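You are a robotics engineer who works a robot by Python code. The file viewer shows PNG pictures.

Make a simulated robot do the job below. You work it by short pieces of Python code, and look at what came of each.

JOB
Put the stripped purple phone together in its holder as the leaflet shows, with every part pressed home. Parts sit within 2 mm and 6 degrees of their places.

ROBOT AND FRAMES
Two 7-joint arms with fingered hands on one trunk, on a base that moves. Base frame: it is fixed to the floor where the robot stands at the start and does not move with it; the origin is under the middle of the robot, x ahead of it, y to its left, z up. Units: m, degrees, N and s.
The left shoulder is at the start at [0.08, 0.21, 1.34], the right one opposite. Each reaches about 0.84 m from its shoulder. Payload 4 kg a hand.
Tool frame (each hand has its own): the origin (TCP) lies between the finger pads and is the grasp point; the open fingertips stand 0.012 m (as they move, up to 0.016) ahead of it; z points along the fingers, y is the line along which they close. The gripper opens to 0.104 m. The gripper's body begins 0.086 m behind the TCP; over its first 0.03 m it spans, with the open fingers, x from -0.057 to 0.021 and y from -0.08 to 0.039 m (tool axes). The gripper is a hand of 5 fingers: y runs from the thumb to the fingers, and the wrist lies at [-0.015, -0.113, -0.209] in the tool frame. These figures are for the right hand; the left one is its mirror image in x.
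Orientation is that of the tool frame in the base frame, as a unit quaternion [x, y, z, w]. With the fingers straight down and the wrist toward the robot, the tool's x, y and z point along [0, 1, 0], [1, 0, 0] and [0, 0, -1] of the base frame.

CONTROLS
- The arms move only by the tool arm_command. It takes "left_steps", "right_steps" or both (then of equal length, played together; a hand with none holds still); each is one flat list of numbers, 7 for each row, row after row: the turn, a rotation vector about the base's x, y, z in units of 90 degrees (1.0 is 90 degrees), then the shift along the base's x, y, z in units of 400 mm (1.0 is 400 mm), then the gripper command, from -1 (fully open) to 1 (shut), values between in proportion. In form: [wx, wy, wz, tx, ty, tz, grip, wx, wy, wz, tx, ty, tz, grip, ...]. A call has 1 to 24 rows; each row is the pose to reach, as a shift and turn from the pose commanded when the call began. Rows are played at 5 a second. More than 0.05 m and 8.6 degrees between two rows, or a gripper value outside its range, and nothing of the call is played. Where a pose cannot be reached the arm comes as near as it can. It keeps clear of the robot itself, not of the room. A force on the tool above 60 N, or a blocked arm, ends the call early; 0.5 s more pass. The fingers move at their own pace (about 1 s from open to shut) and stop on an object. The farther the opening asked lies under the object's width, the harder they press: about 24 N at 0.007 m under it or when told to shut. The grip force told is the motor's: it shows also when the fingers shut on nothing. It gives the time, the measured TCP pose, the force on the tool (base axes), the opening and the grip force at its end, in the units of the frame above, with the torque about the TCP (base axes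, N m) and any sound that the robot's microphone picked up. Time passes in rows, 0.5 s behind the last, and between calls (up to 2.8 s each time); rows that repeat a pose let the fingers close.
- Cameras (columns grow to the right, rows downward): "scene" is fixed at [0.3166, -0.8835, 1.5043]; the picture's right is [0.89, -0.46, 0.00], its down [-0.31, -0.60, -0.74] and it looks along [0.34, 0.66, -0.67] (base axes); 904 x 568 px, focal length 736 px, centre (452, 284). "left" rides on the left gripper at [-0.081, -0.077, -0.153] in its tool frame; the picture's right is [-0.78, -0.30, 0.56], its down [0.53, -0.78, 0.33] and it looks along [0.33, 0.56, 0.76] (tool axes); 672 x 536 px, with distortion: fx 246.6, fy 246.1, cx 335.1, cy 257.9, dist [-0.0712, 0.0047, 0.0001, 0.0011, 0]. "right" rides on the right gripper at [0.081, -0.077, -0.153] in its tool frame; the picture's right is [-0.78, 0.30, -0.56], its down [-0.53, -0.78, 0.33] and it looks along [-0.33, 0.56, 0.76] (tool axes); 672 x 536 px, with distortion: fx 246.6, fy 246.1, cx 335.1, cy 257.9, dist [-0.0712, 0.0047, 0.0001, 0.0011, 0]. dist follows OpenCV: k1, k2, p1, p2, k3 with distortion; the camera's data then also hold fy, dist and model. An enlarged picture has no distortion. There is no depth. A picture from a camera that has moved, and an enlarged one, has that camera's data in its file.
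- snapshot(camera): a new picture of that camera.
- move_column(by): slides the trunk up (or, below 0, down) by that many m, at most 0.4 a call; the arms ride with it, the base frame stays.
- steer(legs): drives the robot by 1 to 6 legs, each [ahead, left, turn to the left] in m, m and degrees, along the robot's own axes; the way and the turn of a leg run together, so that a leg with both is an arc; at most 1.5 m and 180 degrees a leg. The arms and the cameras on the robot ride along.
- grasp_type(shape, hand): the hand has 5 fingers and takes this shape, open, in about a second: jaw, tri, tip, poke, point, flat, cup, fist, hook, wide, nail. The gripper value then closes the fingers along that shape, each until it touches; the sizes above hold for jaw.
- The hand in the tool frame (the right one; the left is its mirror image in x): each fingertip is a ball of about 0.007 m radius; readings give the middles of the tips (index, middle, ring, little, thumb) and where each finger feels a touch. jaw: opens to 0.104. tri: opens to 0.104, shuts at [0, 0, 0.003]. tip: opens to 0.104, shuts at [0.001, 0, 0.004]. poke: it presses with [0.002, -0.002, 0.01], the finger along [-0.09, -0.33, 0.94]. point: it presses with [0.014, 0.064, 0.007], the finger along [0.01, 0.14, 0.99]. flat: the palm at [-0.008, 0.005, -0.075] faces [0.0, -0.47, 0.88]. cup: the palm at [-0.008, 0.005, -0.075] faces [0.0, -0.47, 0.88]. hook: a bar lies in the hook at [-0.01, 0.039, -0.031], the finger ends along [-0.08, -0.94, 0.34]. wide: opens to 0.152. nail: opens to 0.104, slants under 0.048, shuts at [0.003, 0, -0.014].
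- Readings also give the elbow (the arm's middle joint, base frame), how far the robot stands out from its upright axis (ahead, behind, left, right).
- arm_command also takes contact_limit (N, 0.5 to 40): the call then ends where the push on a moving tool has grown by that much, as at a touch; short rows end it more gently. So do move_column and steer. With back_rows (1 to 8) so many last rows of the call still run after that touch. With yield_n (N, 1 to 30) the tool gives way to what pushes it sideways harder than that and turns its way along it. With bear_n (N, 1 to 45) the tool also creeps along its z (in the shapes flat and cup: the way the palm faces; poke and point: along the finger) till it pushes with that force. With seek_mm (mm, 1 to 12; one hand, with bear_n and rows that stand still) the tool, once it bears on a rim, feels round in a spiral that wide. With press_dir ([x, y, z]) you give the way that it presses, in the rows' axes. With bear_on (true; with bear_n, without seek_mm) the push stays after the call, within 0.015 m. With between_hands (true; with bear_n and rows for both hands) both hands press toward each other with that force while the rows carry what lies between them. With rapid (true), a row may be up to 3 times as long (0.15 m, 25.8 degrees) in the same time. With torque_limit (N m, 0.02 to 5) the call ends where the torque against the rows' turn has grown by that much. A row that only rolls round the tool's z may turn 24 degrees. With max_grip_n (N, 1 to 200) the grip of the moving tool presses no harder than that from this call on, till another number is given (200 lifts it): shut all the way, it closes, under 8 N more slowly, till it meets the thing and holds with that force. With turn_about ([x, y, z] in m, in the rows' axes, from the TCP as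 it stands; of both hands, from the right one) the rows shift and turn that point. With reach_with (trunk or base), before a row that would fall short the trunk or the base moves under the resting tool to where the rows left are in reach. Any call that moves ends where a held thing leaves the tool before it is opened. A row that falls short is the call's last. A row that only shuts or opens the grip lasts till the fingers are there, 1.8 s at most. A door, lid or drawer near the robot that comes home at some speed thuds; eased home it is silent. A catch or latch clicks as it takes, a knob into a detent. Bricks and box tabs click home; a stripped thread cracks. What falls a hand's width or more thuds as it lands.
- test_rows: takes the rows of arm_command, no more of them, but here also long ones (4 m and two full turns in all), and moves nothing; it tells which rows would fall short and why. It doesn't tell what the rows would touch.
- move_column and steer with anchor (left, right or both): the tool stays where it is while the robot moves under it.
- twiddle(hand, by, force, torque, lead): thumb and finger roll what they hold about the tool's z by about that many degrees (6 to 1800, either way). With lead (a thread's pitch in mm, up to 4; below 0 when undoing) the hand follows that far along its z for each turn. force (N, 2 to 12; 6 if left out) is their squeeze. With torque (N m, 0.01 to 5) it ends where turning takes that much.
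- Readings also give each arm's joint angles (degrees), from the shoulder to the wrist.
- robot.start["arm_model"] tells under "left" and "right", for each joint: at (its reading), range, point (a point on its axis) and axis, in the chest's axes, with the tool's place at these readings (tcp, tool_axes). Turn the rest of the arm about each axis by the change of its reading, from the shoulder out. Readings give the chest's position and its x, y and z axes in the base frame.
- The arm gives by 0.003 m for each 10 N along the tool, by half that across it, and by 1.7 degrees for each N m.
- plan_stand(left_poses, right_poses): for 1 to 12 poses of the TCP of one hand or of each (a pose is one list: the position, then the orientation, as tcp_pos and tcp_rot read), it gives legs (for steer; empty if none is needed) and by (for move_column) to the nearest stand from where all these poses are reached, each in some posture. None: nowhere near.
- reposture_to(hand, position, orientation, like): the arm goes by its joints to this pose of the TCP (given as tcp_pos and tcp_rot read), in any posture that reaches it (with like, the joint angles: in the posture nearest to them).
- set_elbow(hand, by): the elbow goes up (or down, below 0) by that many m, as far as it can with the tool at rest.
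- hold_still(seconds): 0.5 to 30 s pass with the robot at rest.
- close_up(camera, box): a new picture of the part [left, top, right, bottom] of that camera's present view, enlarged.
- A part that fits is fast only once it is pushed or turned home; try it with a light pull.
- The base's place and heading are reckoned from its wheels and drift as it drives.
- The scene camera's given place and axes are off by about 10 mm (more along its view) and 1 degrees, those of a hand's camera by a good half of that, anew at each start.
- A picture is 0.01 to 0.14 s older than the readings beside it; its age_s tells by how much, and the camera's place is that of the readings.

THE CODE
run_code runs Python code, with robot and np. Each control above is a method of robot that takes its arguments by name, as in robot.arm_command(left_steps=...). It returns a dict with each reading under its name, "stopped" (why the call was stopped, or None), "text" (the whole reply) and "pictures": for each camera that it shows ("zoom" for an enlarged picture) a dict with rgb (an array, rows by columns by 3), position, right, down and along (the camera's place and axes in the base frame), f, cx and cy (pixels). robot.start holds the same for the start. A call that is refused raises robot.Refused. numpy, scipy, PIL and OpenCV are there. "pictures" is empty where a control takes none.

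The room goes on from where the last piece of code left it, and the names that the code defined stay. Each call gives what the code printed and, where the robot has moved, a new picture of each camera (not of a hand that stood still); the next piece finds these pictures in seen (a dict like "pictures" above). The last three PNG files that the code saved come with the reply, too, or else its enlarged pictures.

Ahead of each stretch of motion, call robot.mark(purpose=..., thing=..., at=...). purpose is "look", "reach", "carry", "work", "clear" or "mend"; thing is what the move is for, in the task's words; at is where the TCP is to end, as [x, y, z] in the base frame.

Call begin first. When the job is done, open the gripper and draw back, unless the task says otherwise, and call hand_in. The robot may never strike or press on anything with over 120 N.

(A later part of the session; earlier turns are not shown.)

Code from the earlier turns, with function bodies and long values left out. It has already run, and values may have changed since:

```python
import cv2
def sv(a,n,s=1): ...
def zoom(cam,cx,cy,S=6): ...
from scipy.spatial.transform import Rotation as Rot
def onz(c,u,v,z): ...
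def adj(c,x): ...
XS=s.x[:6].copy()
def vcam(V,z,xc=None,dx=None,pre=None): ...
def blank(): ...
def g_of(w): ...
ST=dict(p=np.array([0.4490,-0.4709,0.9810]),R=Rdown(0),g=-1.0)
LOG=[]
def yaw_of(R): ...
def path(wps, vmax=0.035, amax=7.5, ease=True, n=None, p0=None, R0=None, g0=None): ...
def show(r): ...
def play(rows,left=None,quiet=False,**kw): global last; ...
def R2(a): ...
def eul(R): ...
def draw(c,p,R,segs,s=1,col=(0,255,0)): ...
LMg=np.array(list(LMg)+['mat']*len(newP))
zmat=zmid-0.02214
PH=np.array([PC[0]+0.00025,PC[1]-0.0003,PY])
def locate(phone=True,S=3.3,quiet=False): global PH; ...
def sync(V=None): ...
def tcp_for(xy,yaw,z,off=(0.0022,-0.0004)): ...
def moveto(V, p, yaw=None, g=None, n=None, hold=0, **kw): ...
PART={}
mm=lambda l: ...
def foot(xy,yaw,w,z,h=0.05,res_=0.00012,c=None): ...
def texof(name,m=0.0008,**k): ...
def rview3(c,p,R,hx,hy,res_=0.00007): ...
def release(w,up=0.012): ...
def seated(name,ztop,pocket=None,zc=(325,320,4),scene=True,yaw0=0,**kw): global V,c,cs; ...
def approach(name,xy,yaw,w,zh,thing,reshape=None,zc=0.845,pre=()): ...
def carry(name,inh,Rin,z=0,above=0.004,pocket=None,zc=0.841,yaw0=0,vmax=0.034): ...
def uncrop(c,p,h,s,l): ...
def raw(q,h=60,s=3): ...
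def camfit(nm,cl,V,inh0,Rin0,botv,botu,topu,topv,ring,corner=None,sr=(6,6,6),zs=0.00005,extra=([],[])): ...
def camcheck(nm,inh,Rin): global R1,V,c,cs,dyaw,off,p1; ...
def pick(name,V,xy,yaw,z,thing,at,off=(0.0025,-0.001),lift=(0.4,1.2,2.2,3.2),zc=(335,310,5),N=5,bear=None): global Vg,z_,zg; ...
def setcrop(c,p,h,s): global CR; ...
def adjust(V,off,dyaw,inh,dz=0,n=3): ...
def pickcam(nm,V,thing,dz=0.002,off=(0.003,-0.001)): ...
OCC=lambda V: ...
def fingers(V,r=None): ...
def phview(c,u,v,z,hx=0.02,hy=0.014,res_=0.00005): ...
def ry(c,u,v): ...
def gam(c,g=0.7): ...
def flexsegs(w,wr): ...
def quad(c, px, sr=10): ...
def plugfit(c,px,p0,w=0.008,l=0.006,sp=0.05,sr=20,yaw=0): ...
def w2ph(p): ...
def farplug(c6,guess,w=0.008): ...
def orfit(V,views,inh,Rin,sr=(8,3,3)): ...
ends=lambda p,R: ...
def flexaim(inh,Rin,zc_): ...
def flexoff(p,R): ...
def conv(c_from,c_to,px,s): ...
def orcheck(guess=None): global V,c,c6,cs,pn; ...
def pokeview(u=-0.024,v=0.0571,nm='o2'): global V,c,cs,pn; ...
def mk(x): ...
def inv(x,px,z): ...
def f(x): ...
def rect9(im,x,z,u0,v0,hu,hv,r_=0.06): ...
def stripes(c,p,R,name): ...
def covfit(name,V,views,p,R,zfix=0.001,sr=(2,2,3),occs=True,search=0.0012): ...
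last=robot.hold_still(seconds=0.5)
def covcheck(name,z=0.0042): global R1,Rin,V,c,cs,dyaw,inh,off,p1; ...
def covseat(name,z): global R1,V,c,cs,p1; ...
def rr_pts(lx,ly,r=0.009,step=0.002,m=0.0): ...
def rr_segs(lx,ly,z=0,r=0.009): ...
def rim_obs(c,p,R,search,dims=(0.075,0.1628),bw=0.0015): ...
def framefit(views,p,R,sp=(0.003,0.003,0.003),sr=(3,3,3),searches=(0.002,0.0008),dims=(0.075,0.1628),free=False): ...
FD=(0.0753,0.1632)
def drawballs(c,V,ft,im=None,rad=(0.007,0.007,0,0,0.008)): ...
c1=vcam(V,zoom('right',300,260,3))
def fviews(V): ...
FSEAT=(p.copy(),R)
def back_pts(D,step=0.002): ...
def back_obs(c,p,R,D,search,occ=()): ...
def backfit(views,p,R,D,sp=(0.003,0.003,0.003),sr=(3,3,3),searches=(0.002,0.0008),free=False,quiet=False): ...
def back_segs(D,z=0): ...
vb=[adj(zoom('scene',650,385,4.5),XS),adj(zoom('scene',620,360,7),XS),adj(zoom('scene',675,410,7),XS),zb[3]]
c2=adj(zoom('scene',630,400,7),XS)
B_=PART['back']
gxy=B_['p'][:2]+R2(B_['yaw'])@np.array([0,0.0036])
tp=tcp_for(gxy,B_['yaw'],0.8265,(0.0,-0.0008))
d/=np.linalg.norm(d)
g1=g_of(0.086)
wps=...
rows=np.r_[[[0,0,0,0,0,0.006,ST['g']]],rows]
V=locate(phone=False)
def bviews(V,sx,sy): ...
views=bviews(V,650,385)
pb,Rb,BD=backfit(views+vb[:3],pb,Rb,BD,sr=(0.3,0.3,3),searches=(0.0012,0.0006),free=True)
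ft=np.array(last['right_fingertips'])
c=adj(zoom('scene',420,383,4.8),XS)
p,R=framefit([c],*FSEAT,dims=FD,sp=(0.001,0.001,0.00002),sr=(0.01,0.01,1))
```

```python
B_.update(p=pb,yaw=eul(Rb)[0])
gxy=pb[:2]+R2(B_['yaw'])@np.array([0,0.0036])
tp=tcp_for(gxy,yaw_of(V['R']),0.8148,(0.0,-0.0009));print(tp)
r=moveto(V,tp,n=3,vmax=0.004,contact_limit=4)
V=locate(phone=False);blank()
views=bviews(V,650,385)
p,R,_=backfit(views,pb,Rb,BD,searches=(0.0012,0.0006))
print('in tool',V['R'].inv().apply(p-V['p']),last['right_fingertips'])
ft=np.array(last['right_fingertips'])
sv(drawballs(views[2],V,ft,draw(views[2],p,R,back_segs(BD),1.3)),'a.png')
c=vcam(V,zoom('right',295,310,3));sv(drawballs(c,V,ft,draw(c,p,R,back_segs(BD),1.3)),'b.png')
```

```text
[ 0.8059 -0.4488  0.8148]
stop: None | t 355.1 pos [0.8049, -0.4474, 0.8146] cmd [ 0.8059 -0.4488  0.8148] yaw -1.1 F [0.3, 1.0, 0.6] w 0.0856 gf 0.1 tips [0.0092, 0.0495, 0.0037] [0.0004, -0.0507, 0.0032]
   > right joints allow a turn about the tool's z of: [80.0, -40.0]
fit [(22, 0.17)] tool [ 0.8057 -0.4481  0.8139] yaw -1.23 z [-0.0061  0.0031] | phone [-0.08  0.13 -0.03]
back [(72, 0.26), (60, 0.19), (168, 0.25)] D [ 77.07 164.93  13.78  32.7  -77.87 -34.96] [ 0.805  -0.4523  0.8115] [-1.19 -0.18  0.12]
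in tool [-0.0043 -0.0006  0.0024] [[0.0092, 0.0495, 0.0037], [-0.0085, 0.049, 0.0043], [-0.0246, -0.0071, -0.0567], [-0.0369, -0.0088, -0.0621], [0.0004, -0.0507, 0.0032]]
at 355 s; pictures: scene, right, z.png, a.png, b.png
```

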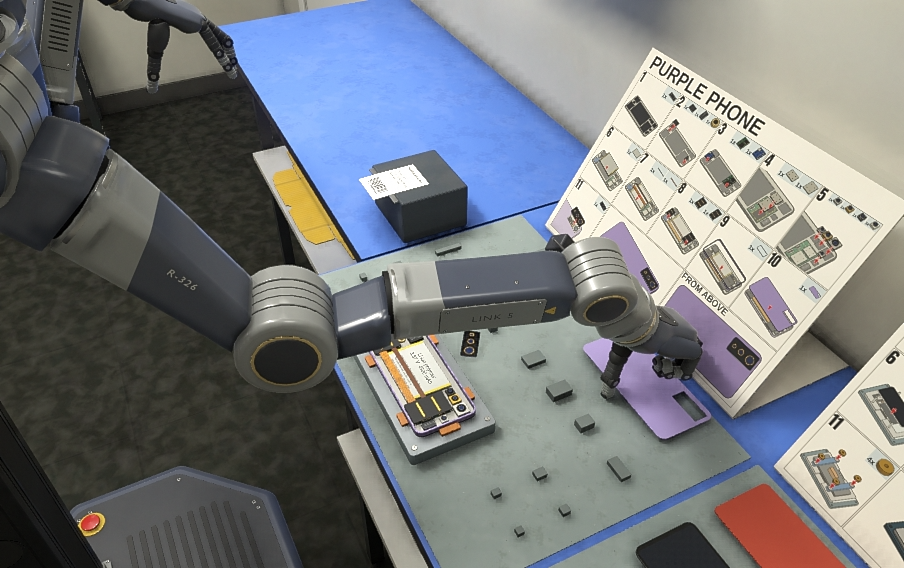

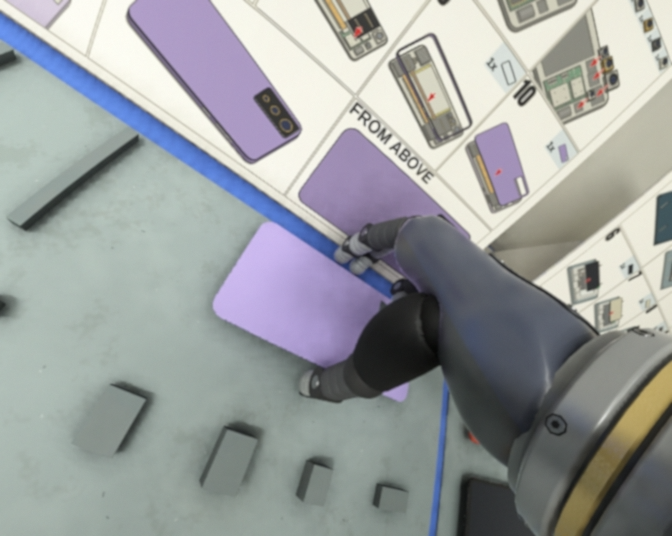

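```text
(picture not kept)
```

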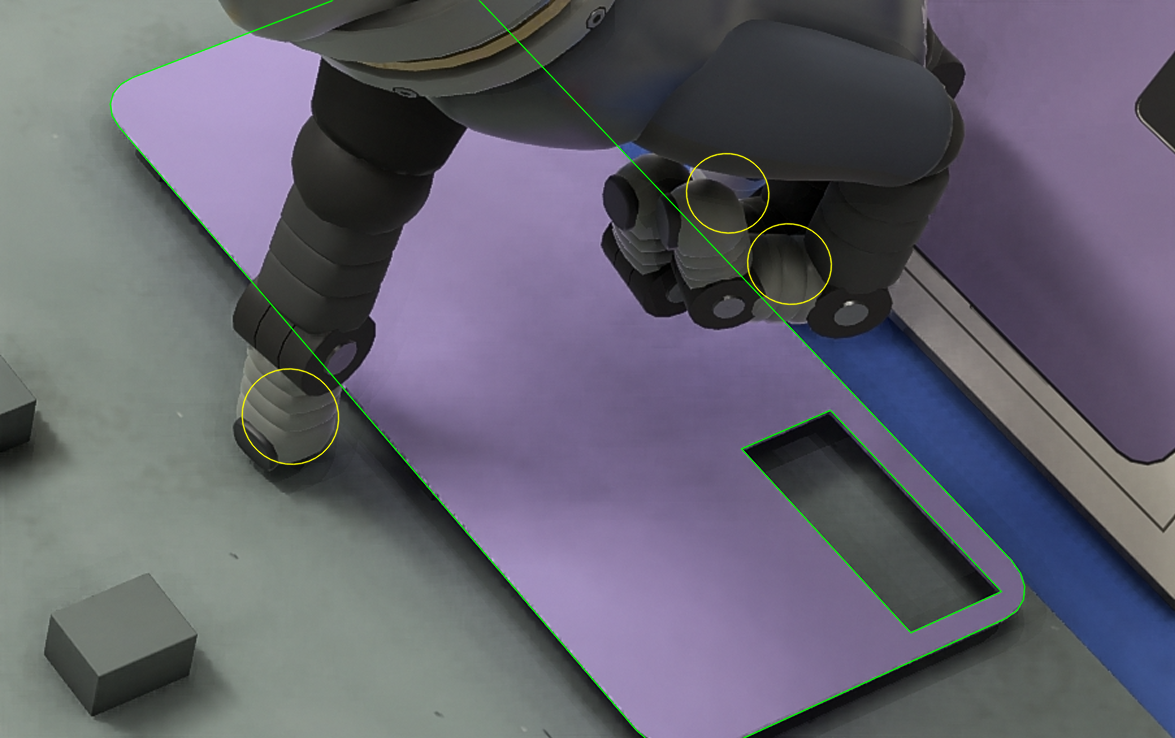

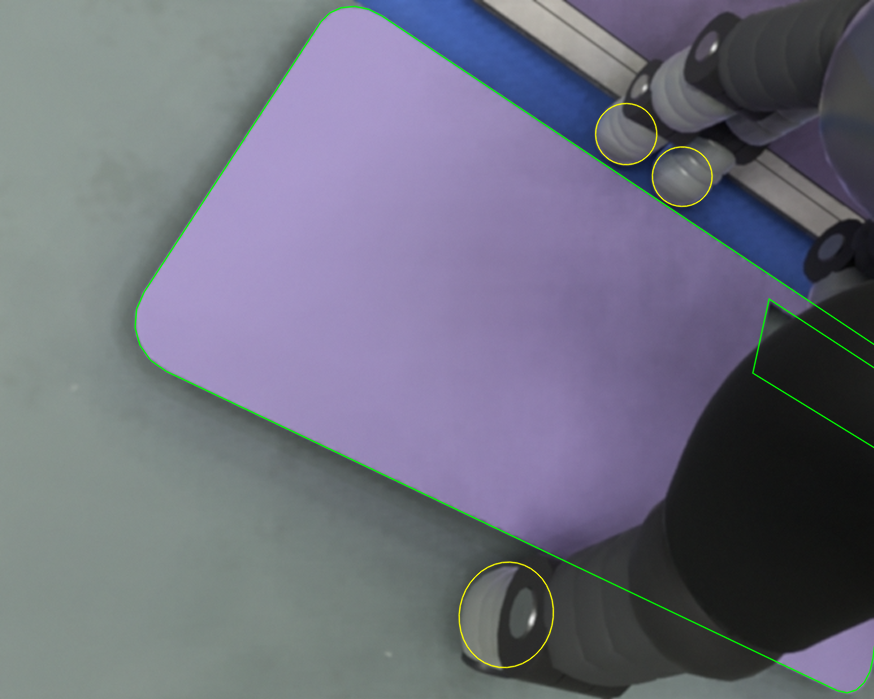

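```python
sync(V)
g0=ST['g']
r=play([[0,0,0,0,0,0.0007,g0+0.05],[0,0,0,0,0,0.0007,1],[0,0,0,0,0,0.0007,1],[0,0,0,0,0,0.0007,1]],max_grip_n=5)
print(last['right_fingertips'])
V=locate(phone=False);blank()
views=bviews(V,650,385)
p,R,_=backfit(views,pb,Rb,BD,searches=(0.0025,0.001,0.0006))
inh=V['R'].inv().apply(p-V['p']);Rin=V['R'].inv()*R
print('in tool',inh,eul(Rin))
ft=np.array(last['right_fingertips'])
sv(drawballs(views[2],V,ft,draw(views[2],p,R,back_segs(BD),1.3)),'a.png')
c=vcam(V,zoom('right',295,310,3));sv(drawballs(c,V,ft,draw(c,p,R,back_segs(BD),1.3)),'b.png')
```

```text
stop: None | t 356.6 pos [0.8051, -0.4478, 0.8138] cmd [ 0.8057 -0.4481  0.8146] yaw -1.1 F [-1.8, -0.2, 0.1] w 0.0691 gf 4.9 tips [0.008, 0.0434, 0.004] [-0.0006, -0.0429, 0.0033]
   > right_mean force: [-0.03, -0.12, -0.1]
   > right_touch: [[0.009, 0.0404, -0.0057], -, -, -, [-0.0007, -0.037, 0.0022]]
   > right joints allow a turn about the tool's z of: [80.0, -40.0]
[[0.008, 0.0434, 0.004], [-0.009, 0.0395, 0.0028], [-0.0248, -0.0068, -0.0589], [-0.0362, -0.0074, -0.0651], [-0.0006, -0.0429, 0.0033]]
fit [(22, 0.22)] tool [ 0.8053 -0.4482  0.8138] yaw -1.25 z [-0.0066  0.0032] | phone [-0.08  0.13 -0.03]
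back [(36, 0.09), (42, 0.1), (55, 0.25)] D [ 77.07 164.93  13.78  32.7  -77.87 -34.96] [ 0.8058 -0.4527  0.8129] [-1.52 -1.46 -0.48]
in tool [-0.0045  0.0006  0.0009] [-90.25   0.62 178.15]
at 357 s; pictures: scene, right, z.png, a.png, b.png
```

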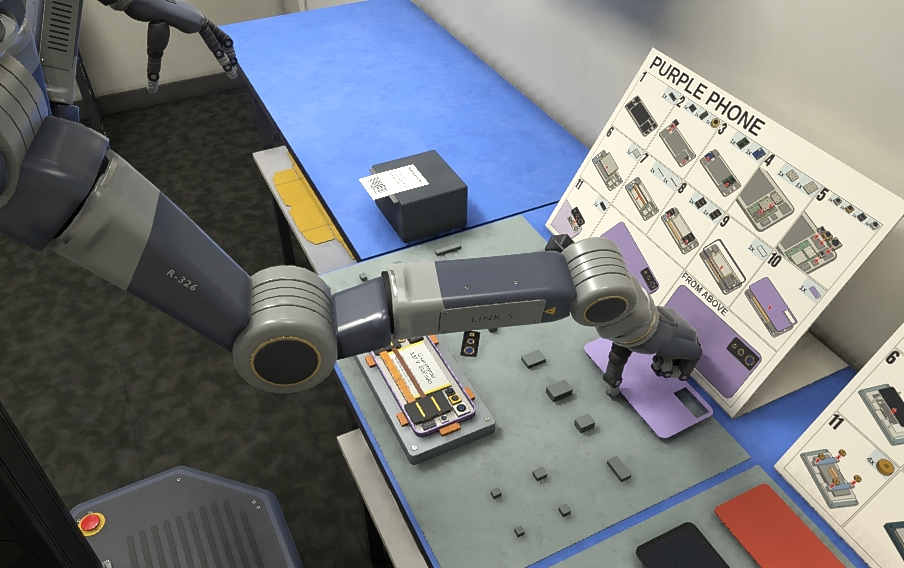

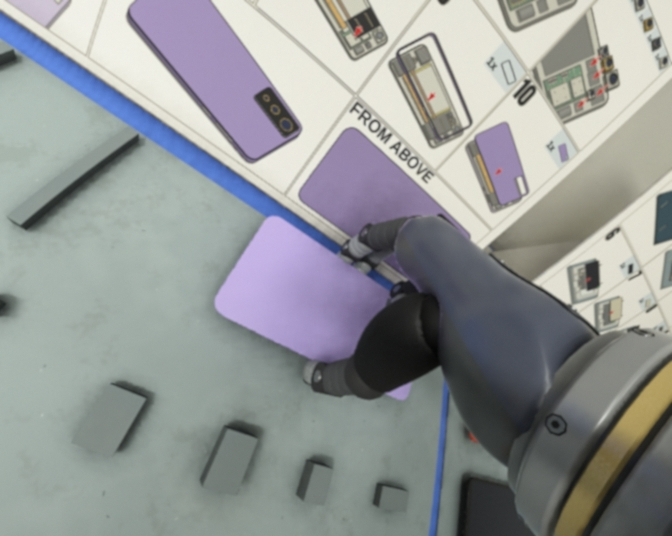

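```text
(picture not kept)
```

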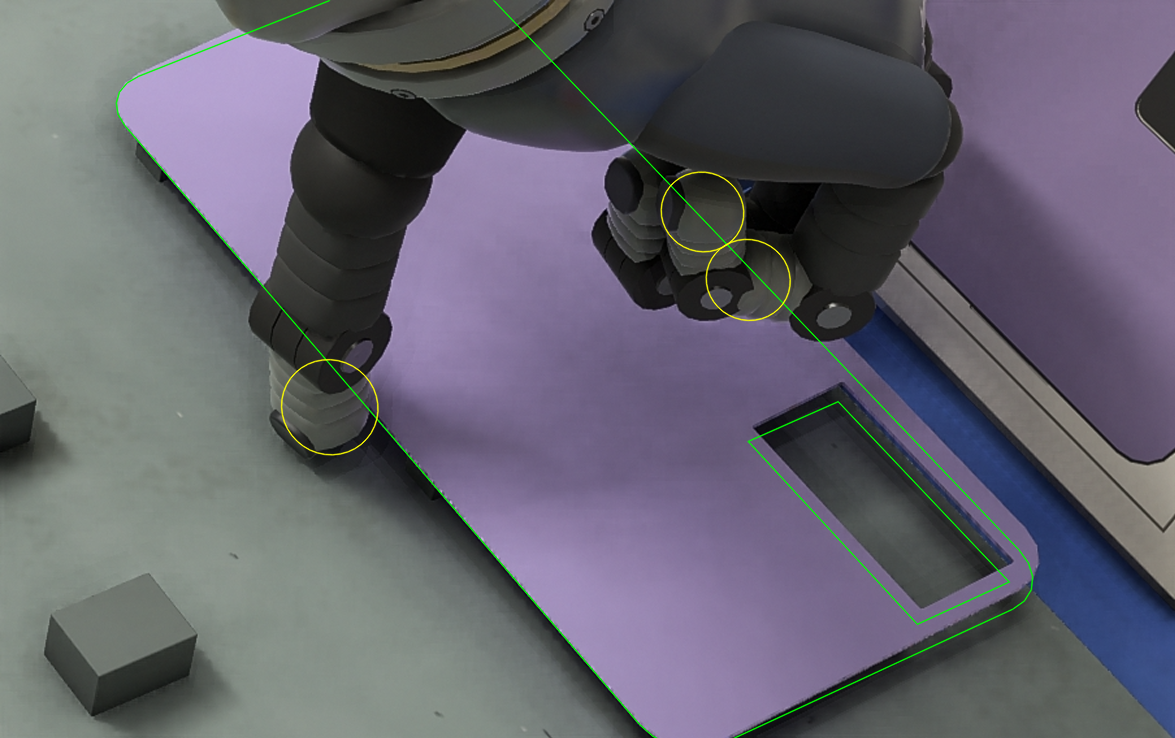

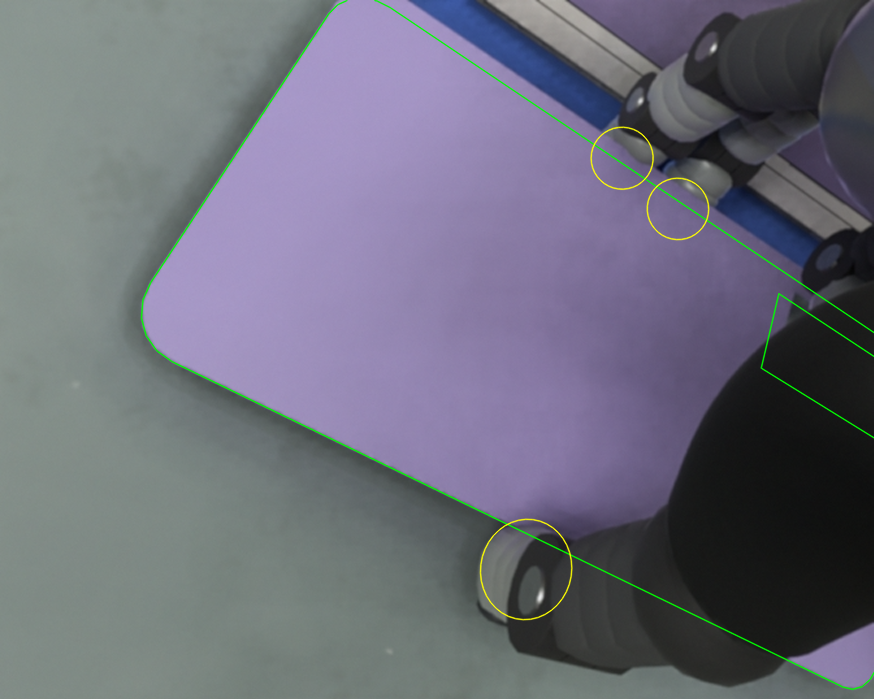

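```python
Rg=R*Rot.from_euler('y',-4.5,degrees=True);pg=p+[0,0,0.003]
p,R,_=backfit(views,pg,Rg,BD,searches=(0.0025,0.0015,0.0006),sr=(5,5,5))
print('in tool',V['R'].inv().apply(p-V['p']),eul(V['R'].inv()*R))
for s_ in(-1,1): print('edge',V['R'].inv().apply(p+R.apply([s_*BD[0]/2,0.0045,-0.0004])-V['p']))
last=robot.hold_still(seconds=1.0);show(last);print(last['right_fingertips'])
V=locate(phone=False);views=bviews(V,650,385)
p,R,_=backfit(views,p,R,BD,searches=(0.0025,0.0015,0.0006),sr=(5,5,5))
for s_ in(-1,1): print('edge',V['R'].inv().apply(p+R.apply([s_*BD[0]/2,0.0045,-0.0004])-V['p']))
c=vcam(V,zoom('right',355,255,10));sv(draw(c,p,R,back_segs(BD),1.5),'a.png')
c=vcam(V,zoom('right',318,372,10));sv(draw(c,p,R,back_segs(BD),1.5),'b.png')
c=adj(zoom('scene',613,390,24),XS);sv(draw(gam(c,0.6),p,R,back_segs(BD),1.3),'c.png')
```

```text
back [(69, 0.15), (47, 0.13), (146, 0.25)] D [ 77.07 164.93  13.78  32.7  -77.87 -34.96] [ 0.8056 -0.4526  0.8157] [-1.44 -5.84 -0.43]
in tool [-0.0044  0.0004 -0.0019] [-90.13   0.48 173.77]
edge [ 0.0002 -0.0378  0.0027]
edge [-0.      0.0388 -0.0057]
stop: None | t 357.6 pos [0.8047, -0.4473, 0.8133] cmd [ 0.8057 -0.4481  0.8146] yaw -1.3 F [-4.0, -0.2, 0.2] w 0.0646 gf 4.9 tips [0.0089, 0.0402, 0.004] [0.0001, -0.0416, 0.0042]
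   > right_mean force: [-2.81, -0.08, 0.45]
   > right_touch: [[0.0094, 0.0396, -0.0103], -, -, -, [0.0008, -0.0375, 0.0029]]
[[0.0089, 0.0402, 0.004], [-0.0092, 0.037, 0.0028], [-0.0251, -0.0048, -0.0637], [-0.0366, -0.006, -0.0688], [0.0001, -0.0416, 0.0042]]
fit [(22, 0.16)] tool [ 0.8049 -0.4483  0.8144] yaw -1.32 z [-0.0084  0.0036] | phone [-0.08  0.13 -0.03]
back [(68, 0.13), (44, 0.22), (139, 0.26)] D [ 77.07 164.93  13.78  32.7  -77.87 -34.96] [ 0.8053 -0.453   0.8183] [ -2.25 -10.15  -0.64]
edge [ 0.0004 -0.0373  0.0036]
edge [-0.0007  0.0384 -0.0107]
at 358 s; pictures: scene, right, a.png, b.png, c.png
```

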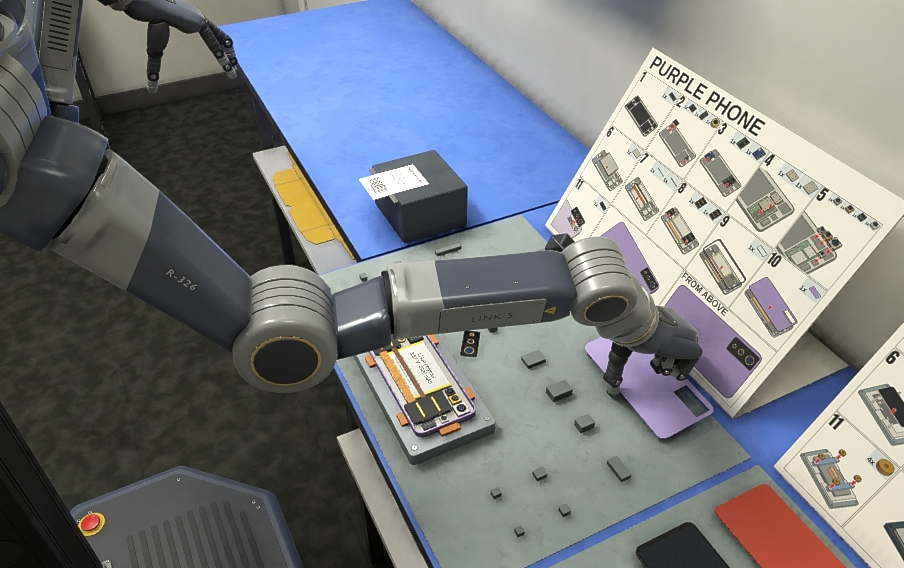

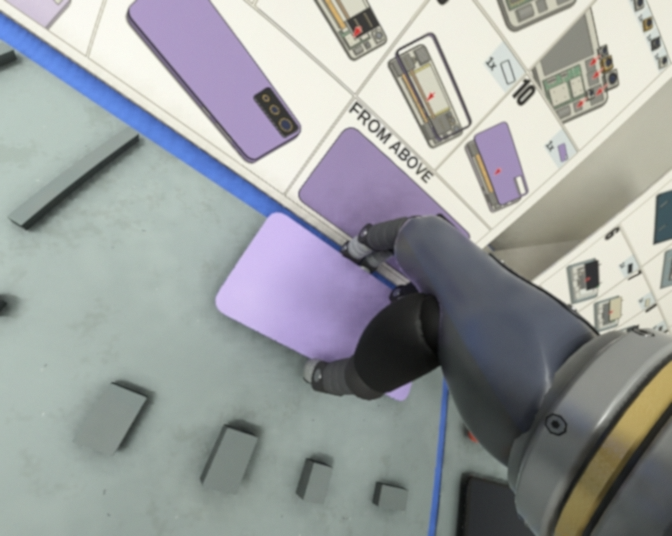

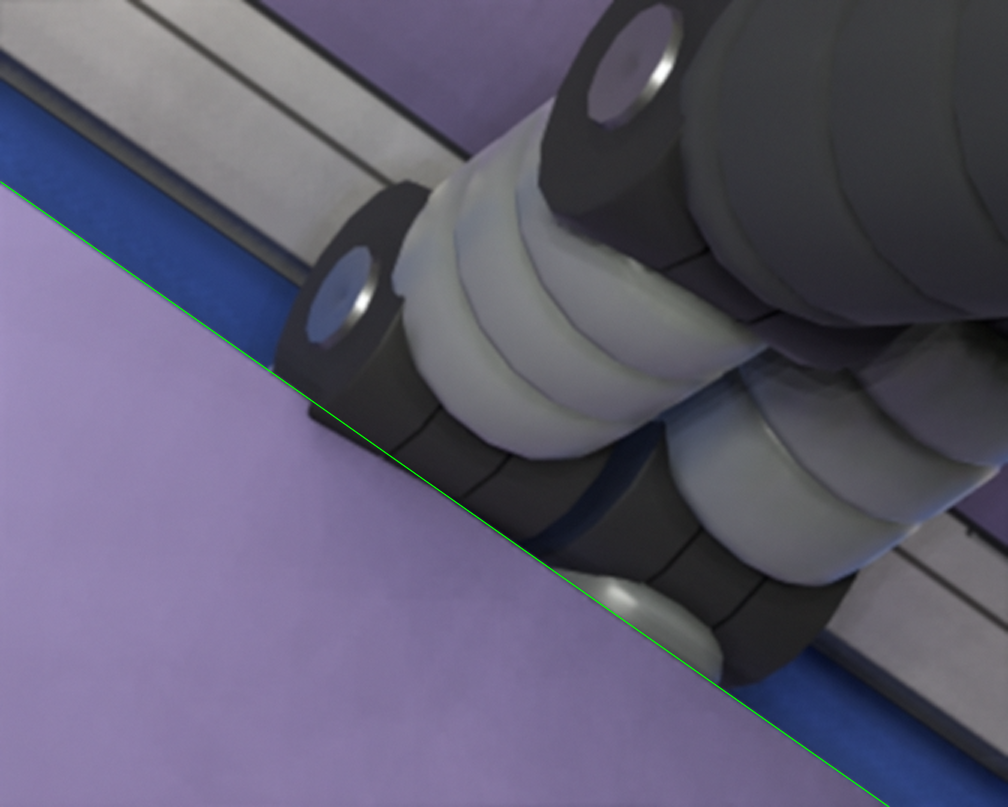

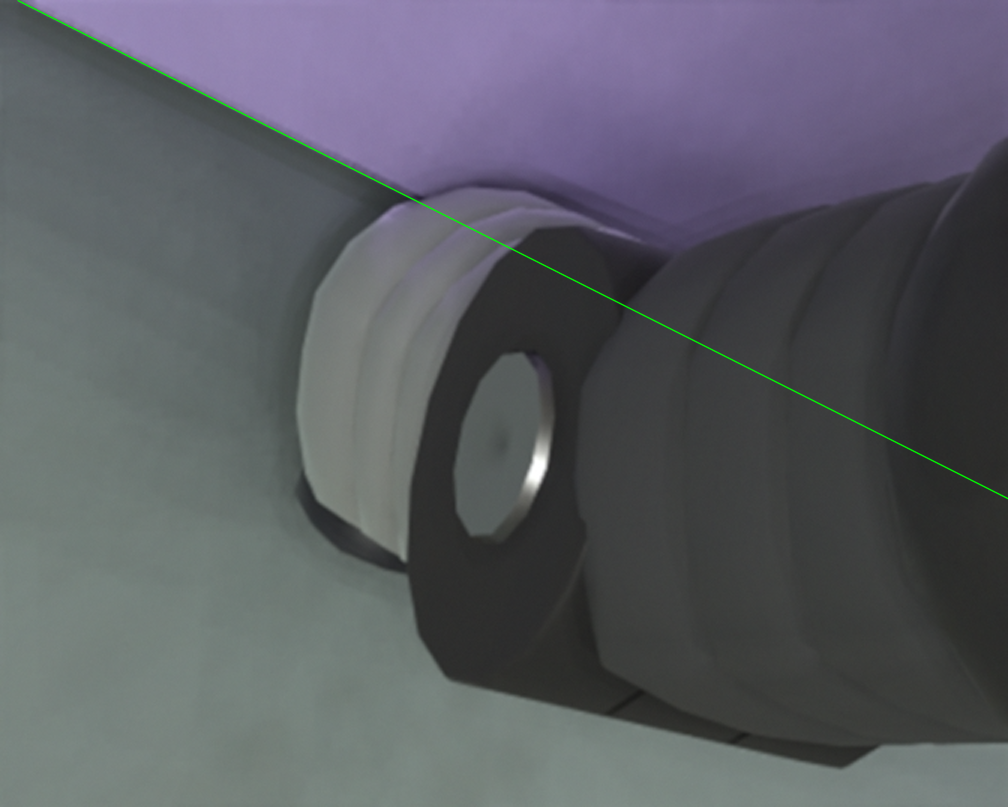

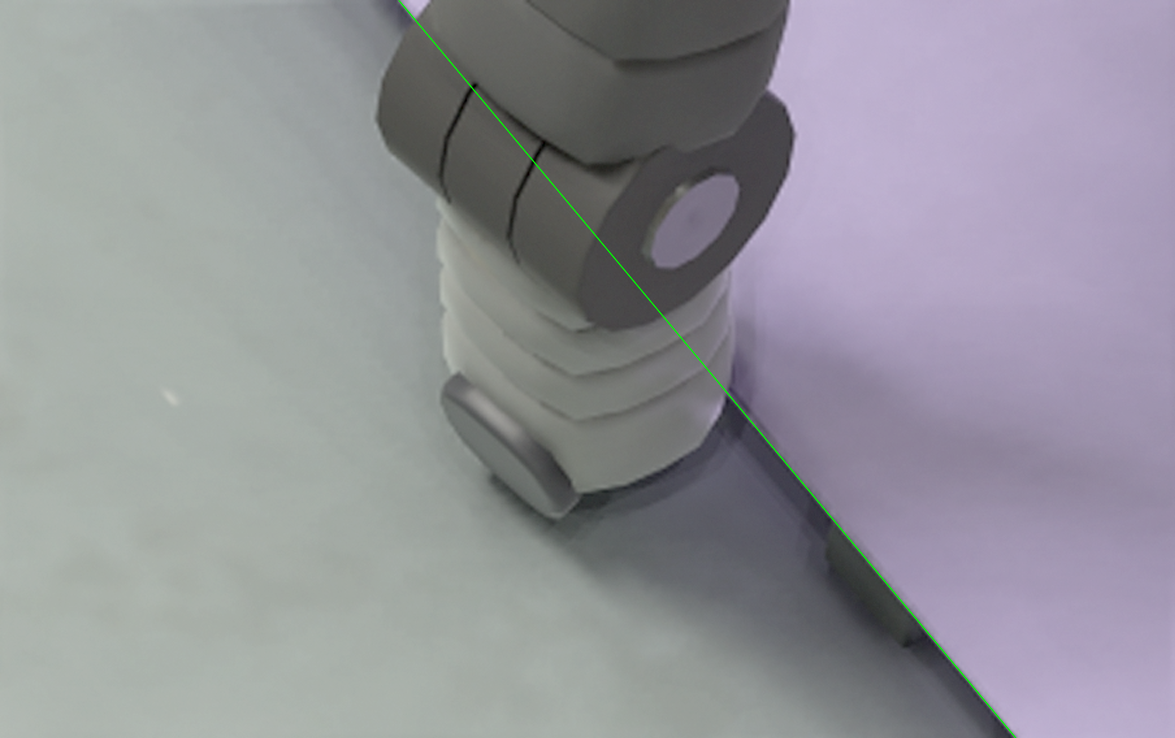

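```python
robot.mark(purpose='mend',thing='back',at=[0.8053,-0.4482,0.8150])
sync(V)
r=play([[0,0,0,0,0,z_,g_of(w_)] for z_,w_ in((0,0.068),(0.0002,0.072),(0.0004,0.076),(0.0006,0.080),(0.0008,0.084),(0.001,0.088))])
print(last['right_fingertips'])
V=locate(phone=False);blank()
views=bviews(V,650,385)
p,R,_=backfit(views,pb,Rb,BD,searches=(0.003,0.0015,0.0006))
print('in tool',V['R'].inv().apply(p-V['p']))
ft=np.array(last['right_fingertips'])
sv(drawballs(views[2],V,ft,draw(views[2],p,R,back_segs(BD),1.3)),'a.png')
c=vcam(V,zoom('right',295,300,3));sv(drawballs(c,V,ft,draw(c,p,R,back_segs(BD),1.3)),'b.png')
```

```text
stop: None | t 360.0 pos [0.8067, -0.4476, 0.8143] cmd [ 0.8049 -0.4483  0.8154] yaw -1.3 F [0.1, 0.1, -0.4] w 0.0857 gf 0.1 tips [0.0095, 0.051, 0.0038] [-0.0009, -0.0521, 0.0025]
   > right joints allow a turn about the tool's z of: [80.0, -40.0]
[[0.0095, 0.051, 0.0038], [-0.0084, 0.0507, 0.0032], [-0.0246, -0.0068, -0.0563], [-0.0361, -0.0081, -0.0626], [-0.0009, -0.0521, 0.0025]]
fit [(22, 0.15)] tool [ 0.806  -0.449   0.8151] yaw -1.24 z [-0.0058  0.0032] | phone [-0.08  0.13 -0.03]
back [(75, 0.14), (59, 0.19), (167, 0.22)] D [ 77.07 164.93  13.78  32.7  -77.87 -34.96] [ 0.8056 -0.4542  0.8115] [-3.9  -0.15  0.1 ]
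in tool [-0.0053 -0.0002  0.0035]
at 360 s; pictures: scene, right, z.png, a.png, b.png
```

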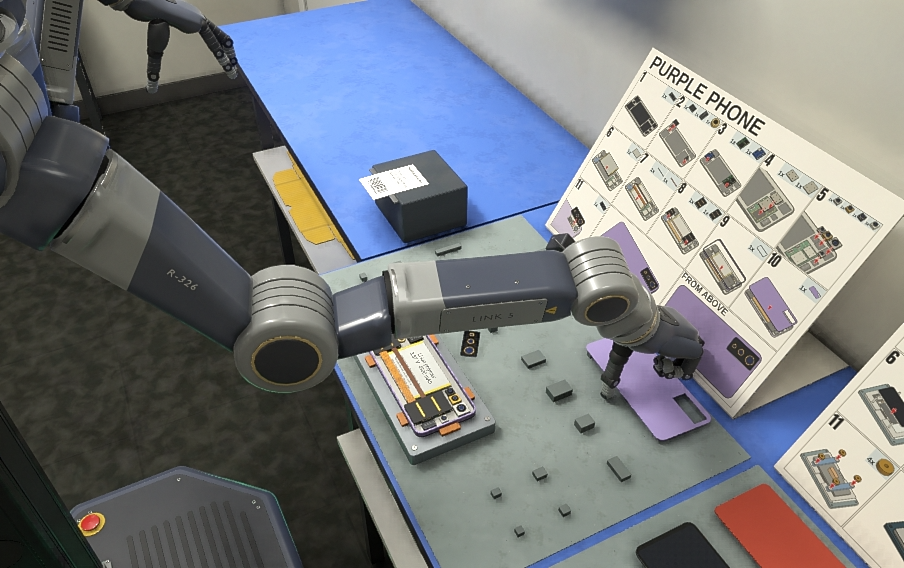

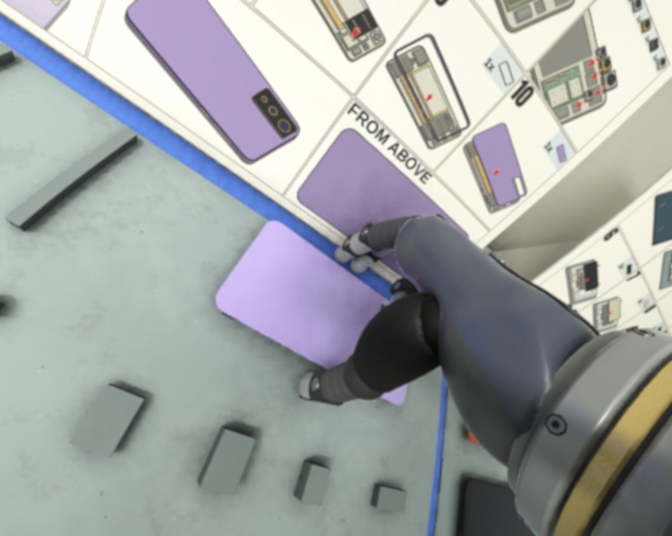

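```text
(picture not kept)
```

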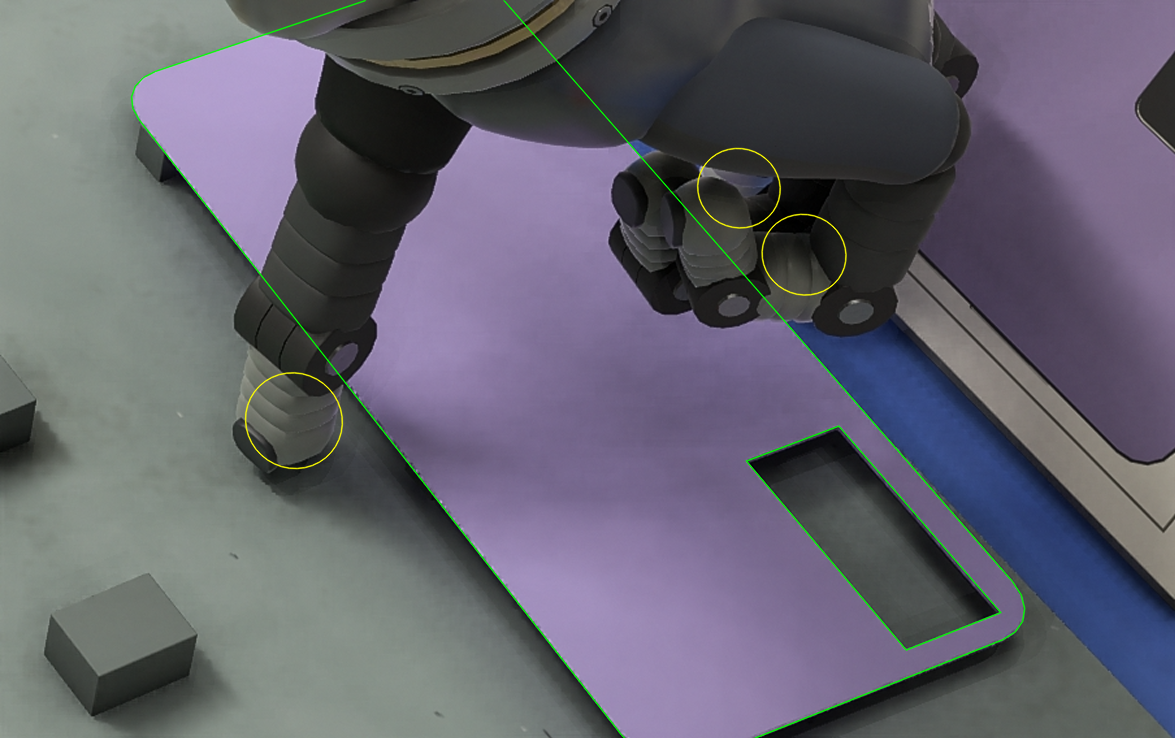

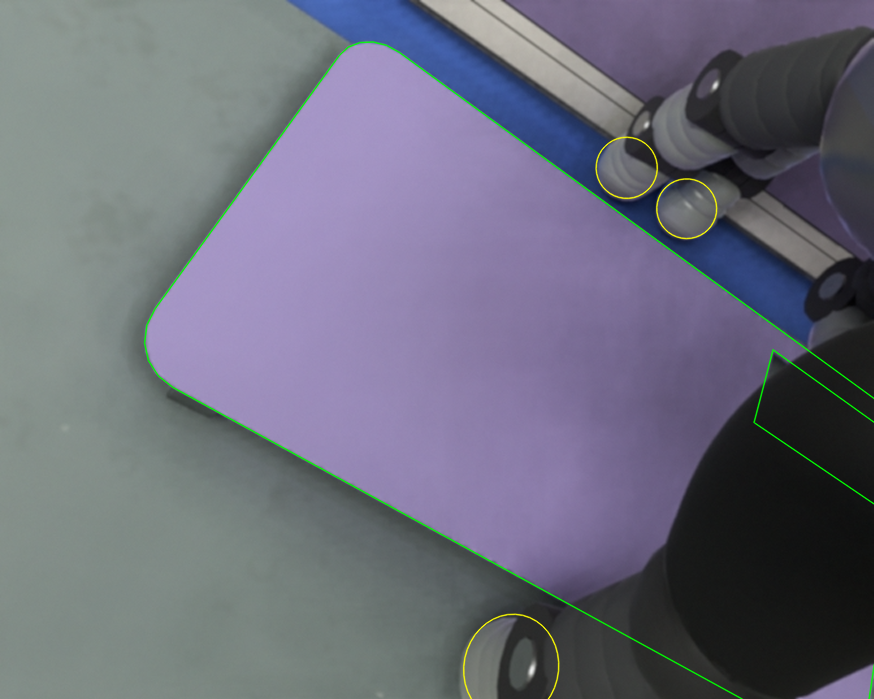

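```python
pb,Rb=p.copy(),R
for i,(p_,R_,g_,r_) in enumerate(LOG):
    if r_.get('right_shape')=='tri' and r_.get('time',r_.get('t',0))<330:
        ft=np.array(r_['right_fingertips'])
        print(i,round(r_.get('time',r_.get('t',0)),1),np.round(r_['right_tcp_pos'],4),'w',r_.get('right_opening',r_.get('right_width')),'g %.2f'%g_,np.round(r_['right_wrist_force'],1),ft[[0,1,4]].tolist(),r_.get('right_touch'))
print([k for k in last if k.startswith('right') or 'time' in k])
print(PART.get('bat'))
c=adj(zoom('scene',611,390,36),XS);sv(drawballs(c,V,np.array(last['right_fingertips']),gam(c,0.6)['rgb']),'a.png')
```

```text
107 203.0 [ 0.7219 -0.13    0.8238] w None g -0.25 [ 0.2 -0.1  0.1] [[0.0088, 0.0386, 0.0044], [-0.0086, 0.0406, 0.0039], [-0.0005, -0.0396, 0.0026]] None
108 204.0 [ 0.7184 -0.1313  0.8208] w None g -0.25 [-0.2  0.  -0.2] [[0.0088, 0.0386, 0.0044], [-0.0086, 0.0406, 0.0039], [-0.0005, -0.0396, 0.0026]] None
109 205.3 [ 0.7196 -0.1303  0.823 ] w None g 1.00 [-0.8  0.5  4.9] [[0.009, 0.0296, 0.0037], [-0.0095, 0.0301, 0.0031], [-0.0006, -0.0283, 0.0013]] [[0.0089, 0.028, 0.01], [-0.0091, 0.0282, 0.0103], None, None, [-0.0023, -0.0293, 0.0102]]
110 206.5 [ 0.7201 -0.1322  0.8455] w None g 1.00 [-0.4  0.5  0.4] [[0.0087, 0.0269, 0.0039], [-0.0085, 0.0292, 0.0039], [0.0, -0.0276, 0.0034]] [[0.0131, 0.0284, 0.0108], [-0.0059, 0.0273, 0.0101], None, None, [-0.005, -0.031, 0.0104]]
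111 210.6 [ 0.5585 -0.3164  0.8433] w None g 1.00 [ 0.2  0.  -0.5] [[0.0087, 0.0269, 0.0039], [-0.0085, 0.0292, 0.0039], [0.0, -0.0276, 0.0034]] [[0.0125, 0.0287, 0.0105], [-0.0061, 0.0276, 0.0114], None, None, [-0.0054, -0.0297, 0.011]]
112 211.8 [ 0.5593 -0.3179  0.8374] w None g 1.00 [-0.1  0.   4.8] [[0.0087, 0.0269, 0.0039], [-0.0087, 0.0287, 0.0029], [0.0, -0.0276, 0.0034]] [[0.0115, 0.027, 0.0111], [-0.0063, 0.0283, 0.0106], None, None, [-0.0043, -0.0302, 0.0111]]
113 213.0 [ 0.5591 -0.3187  0.8367] w None g 1.00 [-1.9  0.  16.8] [[0.0087, 0.0269, 0.0039], [-0.0087, 0.0287, 0.0029], [-0.0002, -0.029, 0.0028]] [[0.0098, 0.0273, 0.0095], [-0.0062, 0.0281, 0.0098], None, None, [-0.0017, -0.0298, 0.01]]
114 215.5 [ 0.5585 -0.3193  0.8571] w None g -0.02 [-0.3  0.4  0.2] [[0.0099, 0.0338, 0.0033], [-0.0096, 0.0323, 0.0034], [-0.0005, -0.0347, 0.0034]] None
115 217.0 [ 0.6193 -0.4386  0.8509] w None g -0.02 [-0.7 -0.4  0.3] [[0.0099, 0.0338, 0.0033], [-0.0096, 0.0323, 0.0034], [-0.0005, -0.0347, 0.0034]] None
['time', 'right_tcp_pos', 'right_tcp_rot', 'right_wrist_force', 'right_moment', 'right_gripper_width', 'right_gripper_force', 'right_shape', 'right_fingertips', 'right_joint angles', 'right_elbow', "right joints allow a turn about the tool's z of"]
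{'p': array([ 0.7207, -0.1332,  0.8144]), 'yaw': np.float64(-1.2964079206672852), 'lx': 0.0574, 'ly': 0.0816, 'h': 0.0047}
at 360 s; pictures: a.png
```

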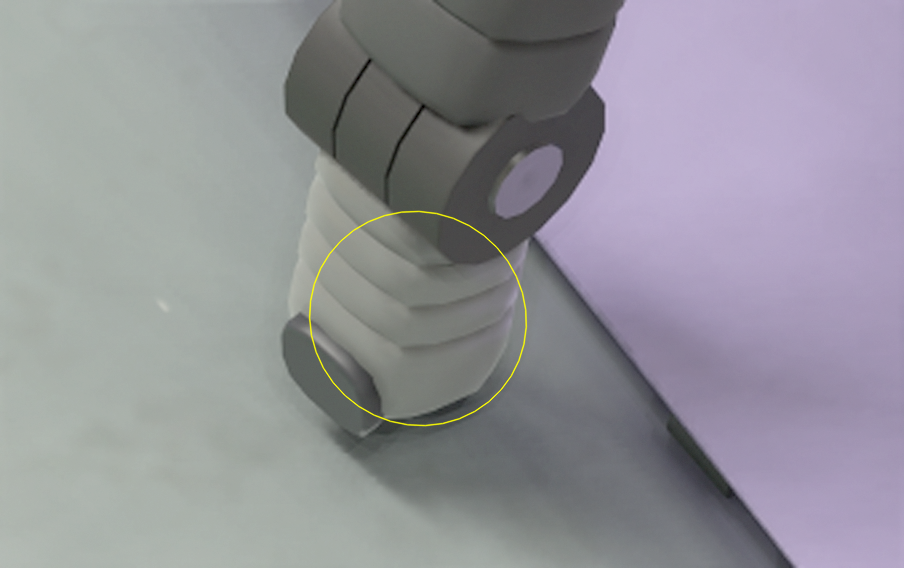

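```python
c=adj(zoom('scene',591,353,30),XS);im=draw(gam(c,0.5),pb,Rb,back_segs(BD),1.4);sv(im,'a.png');cA=c
c=vcam(V,zoom('right',350,258,16));sv(drawballs(c,V,np.array(last['right_fingertips']),cv2.resize(gam(c,0.7)['rgb'],None,fx=1.5,fy=1.5,interpolation=cv2.INTER_CUBIC)),'b.png')
c=vcam(V,zoom('right',312,380,16));sv(drawballs(c,V,np.array(last['right_fingertips']),cv2.resize(gam(c,0.7)['rgb'],None,fx=1.5,fy=1.5,interpolation=cv2.INTER_CUBIC)),'c.png')
```

```text
at 360 s; pictures: a.png, b.png, c.png
```

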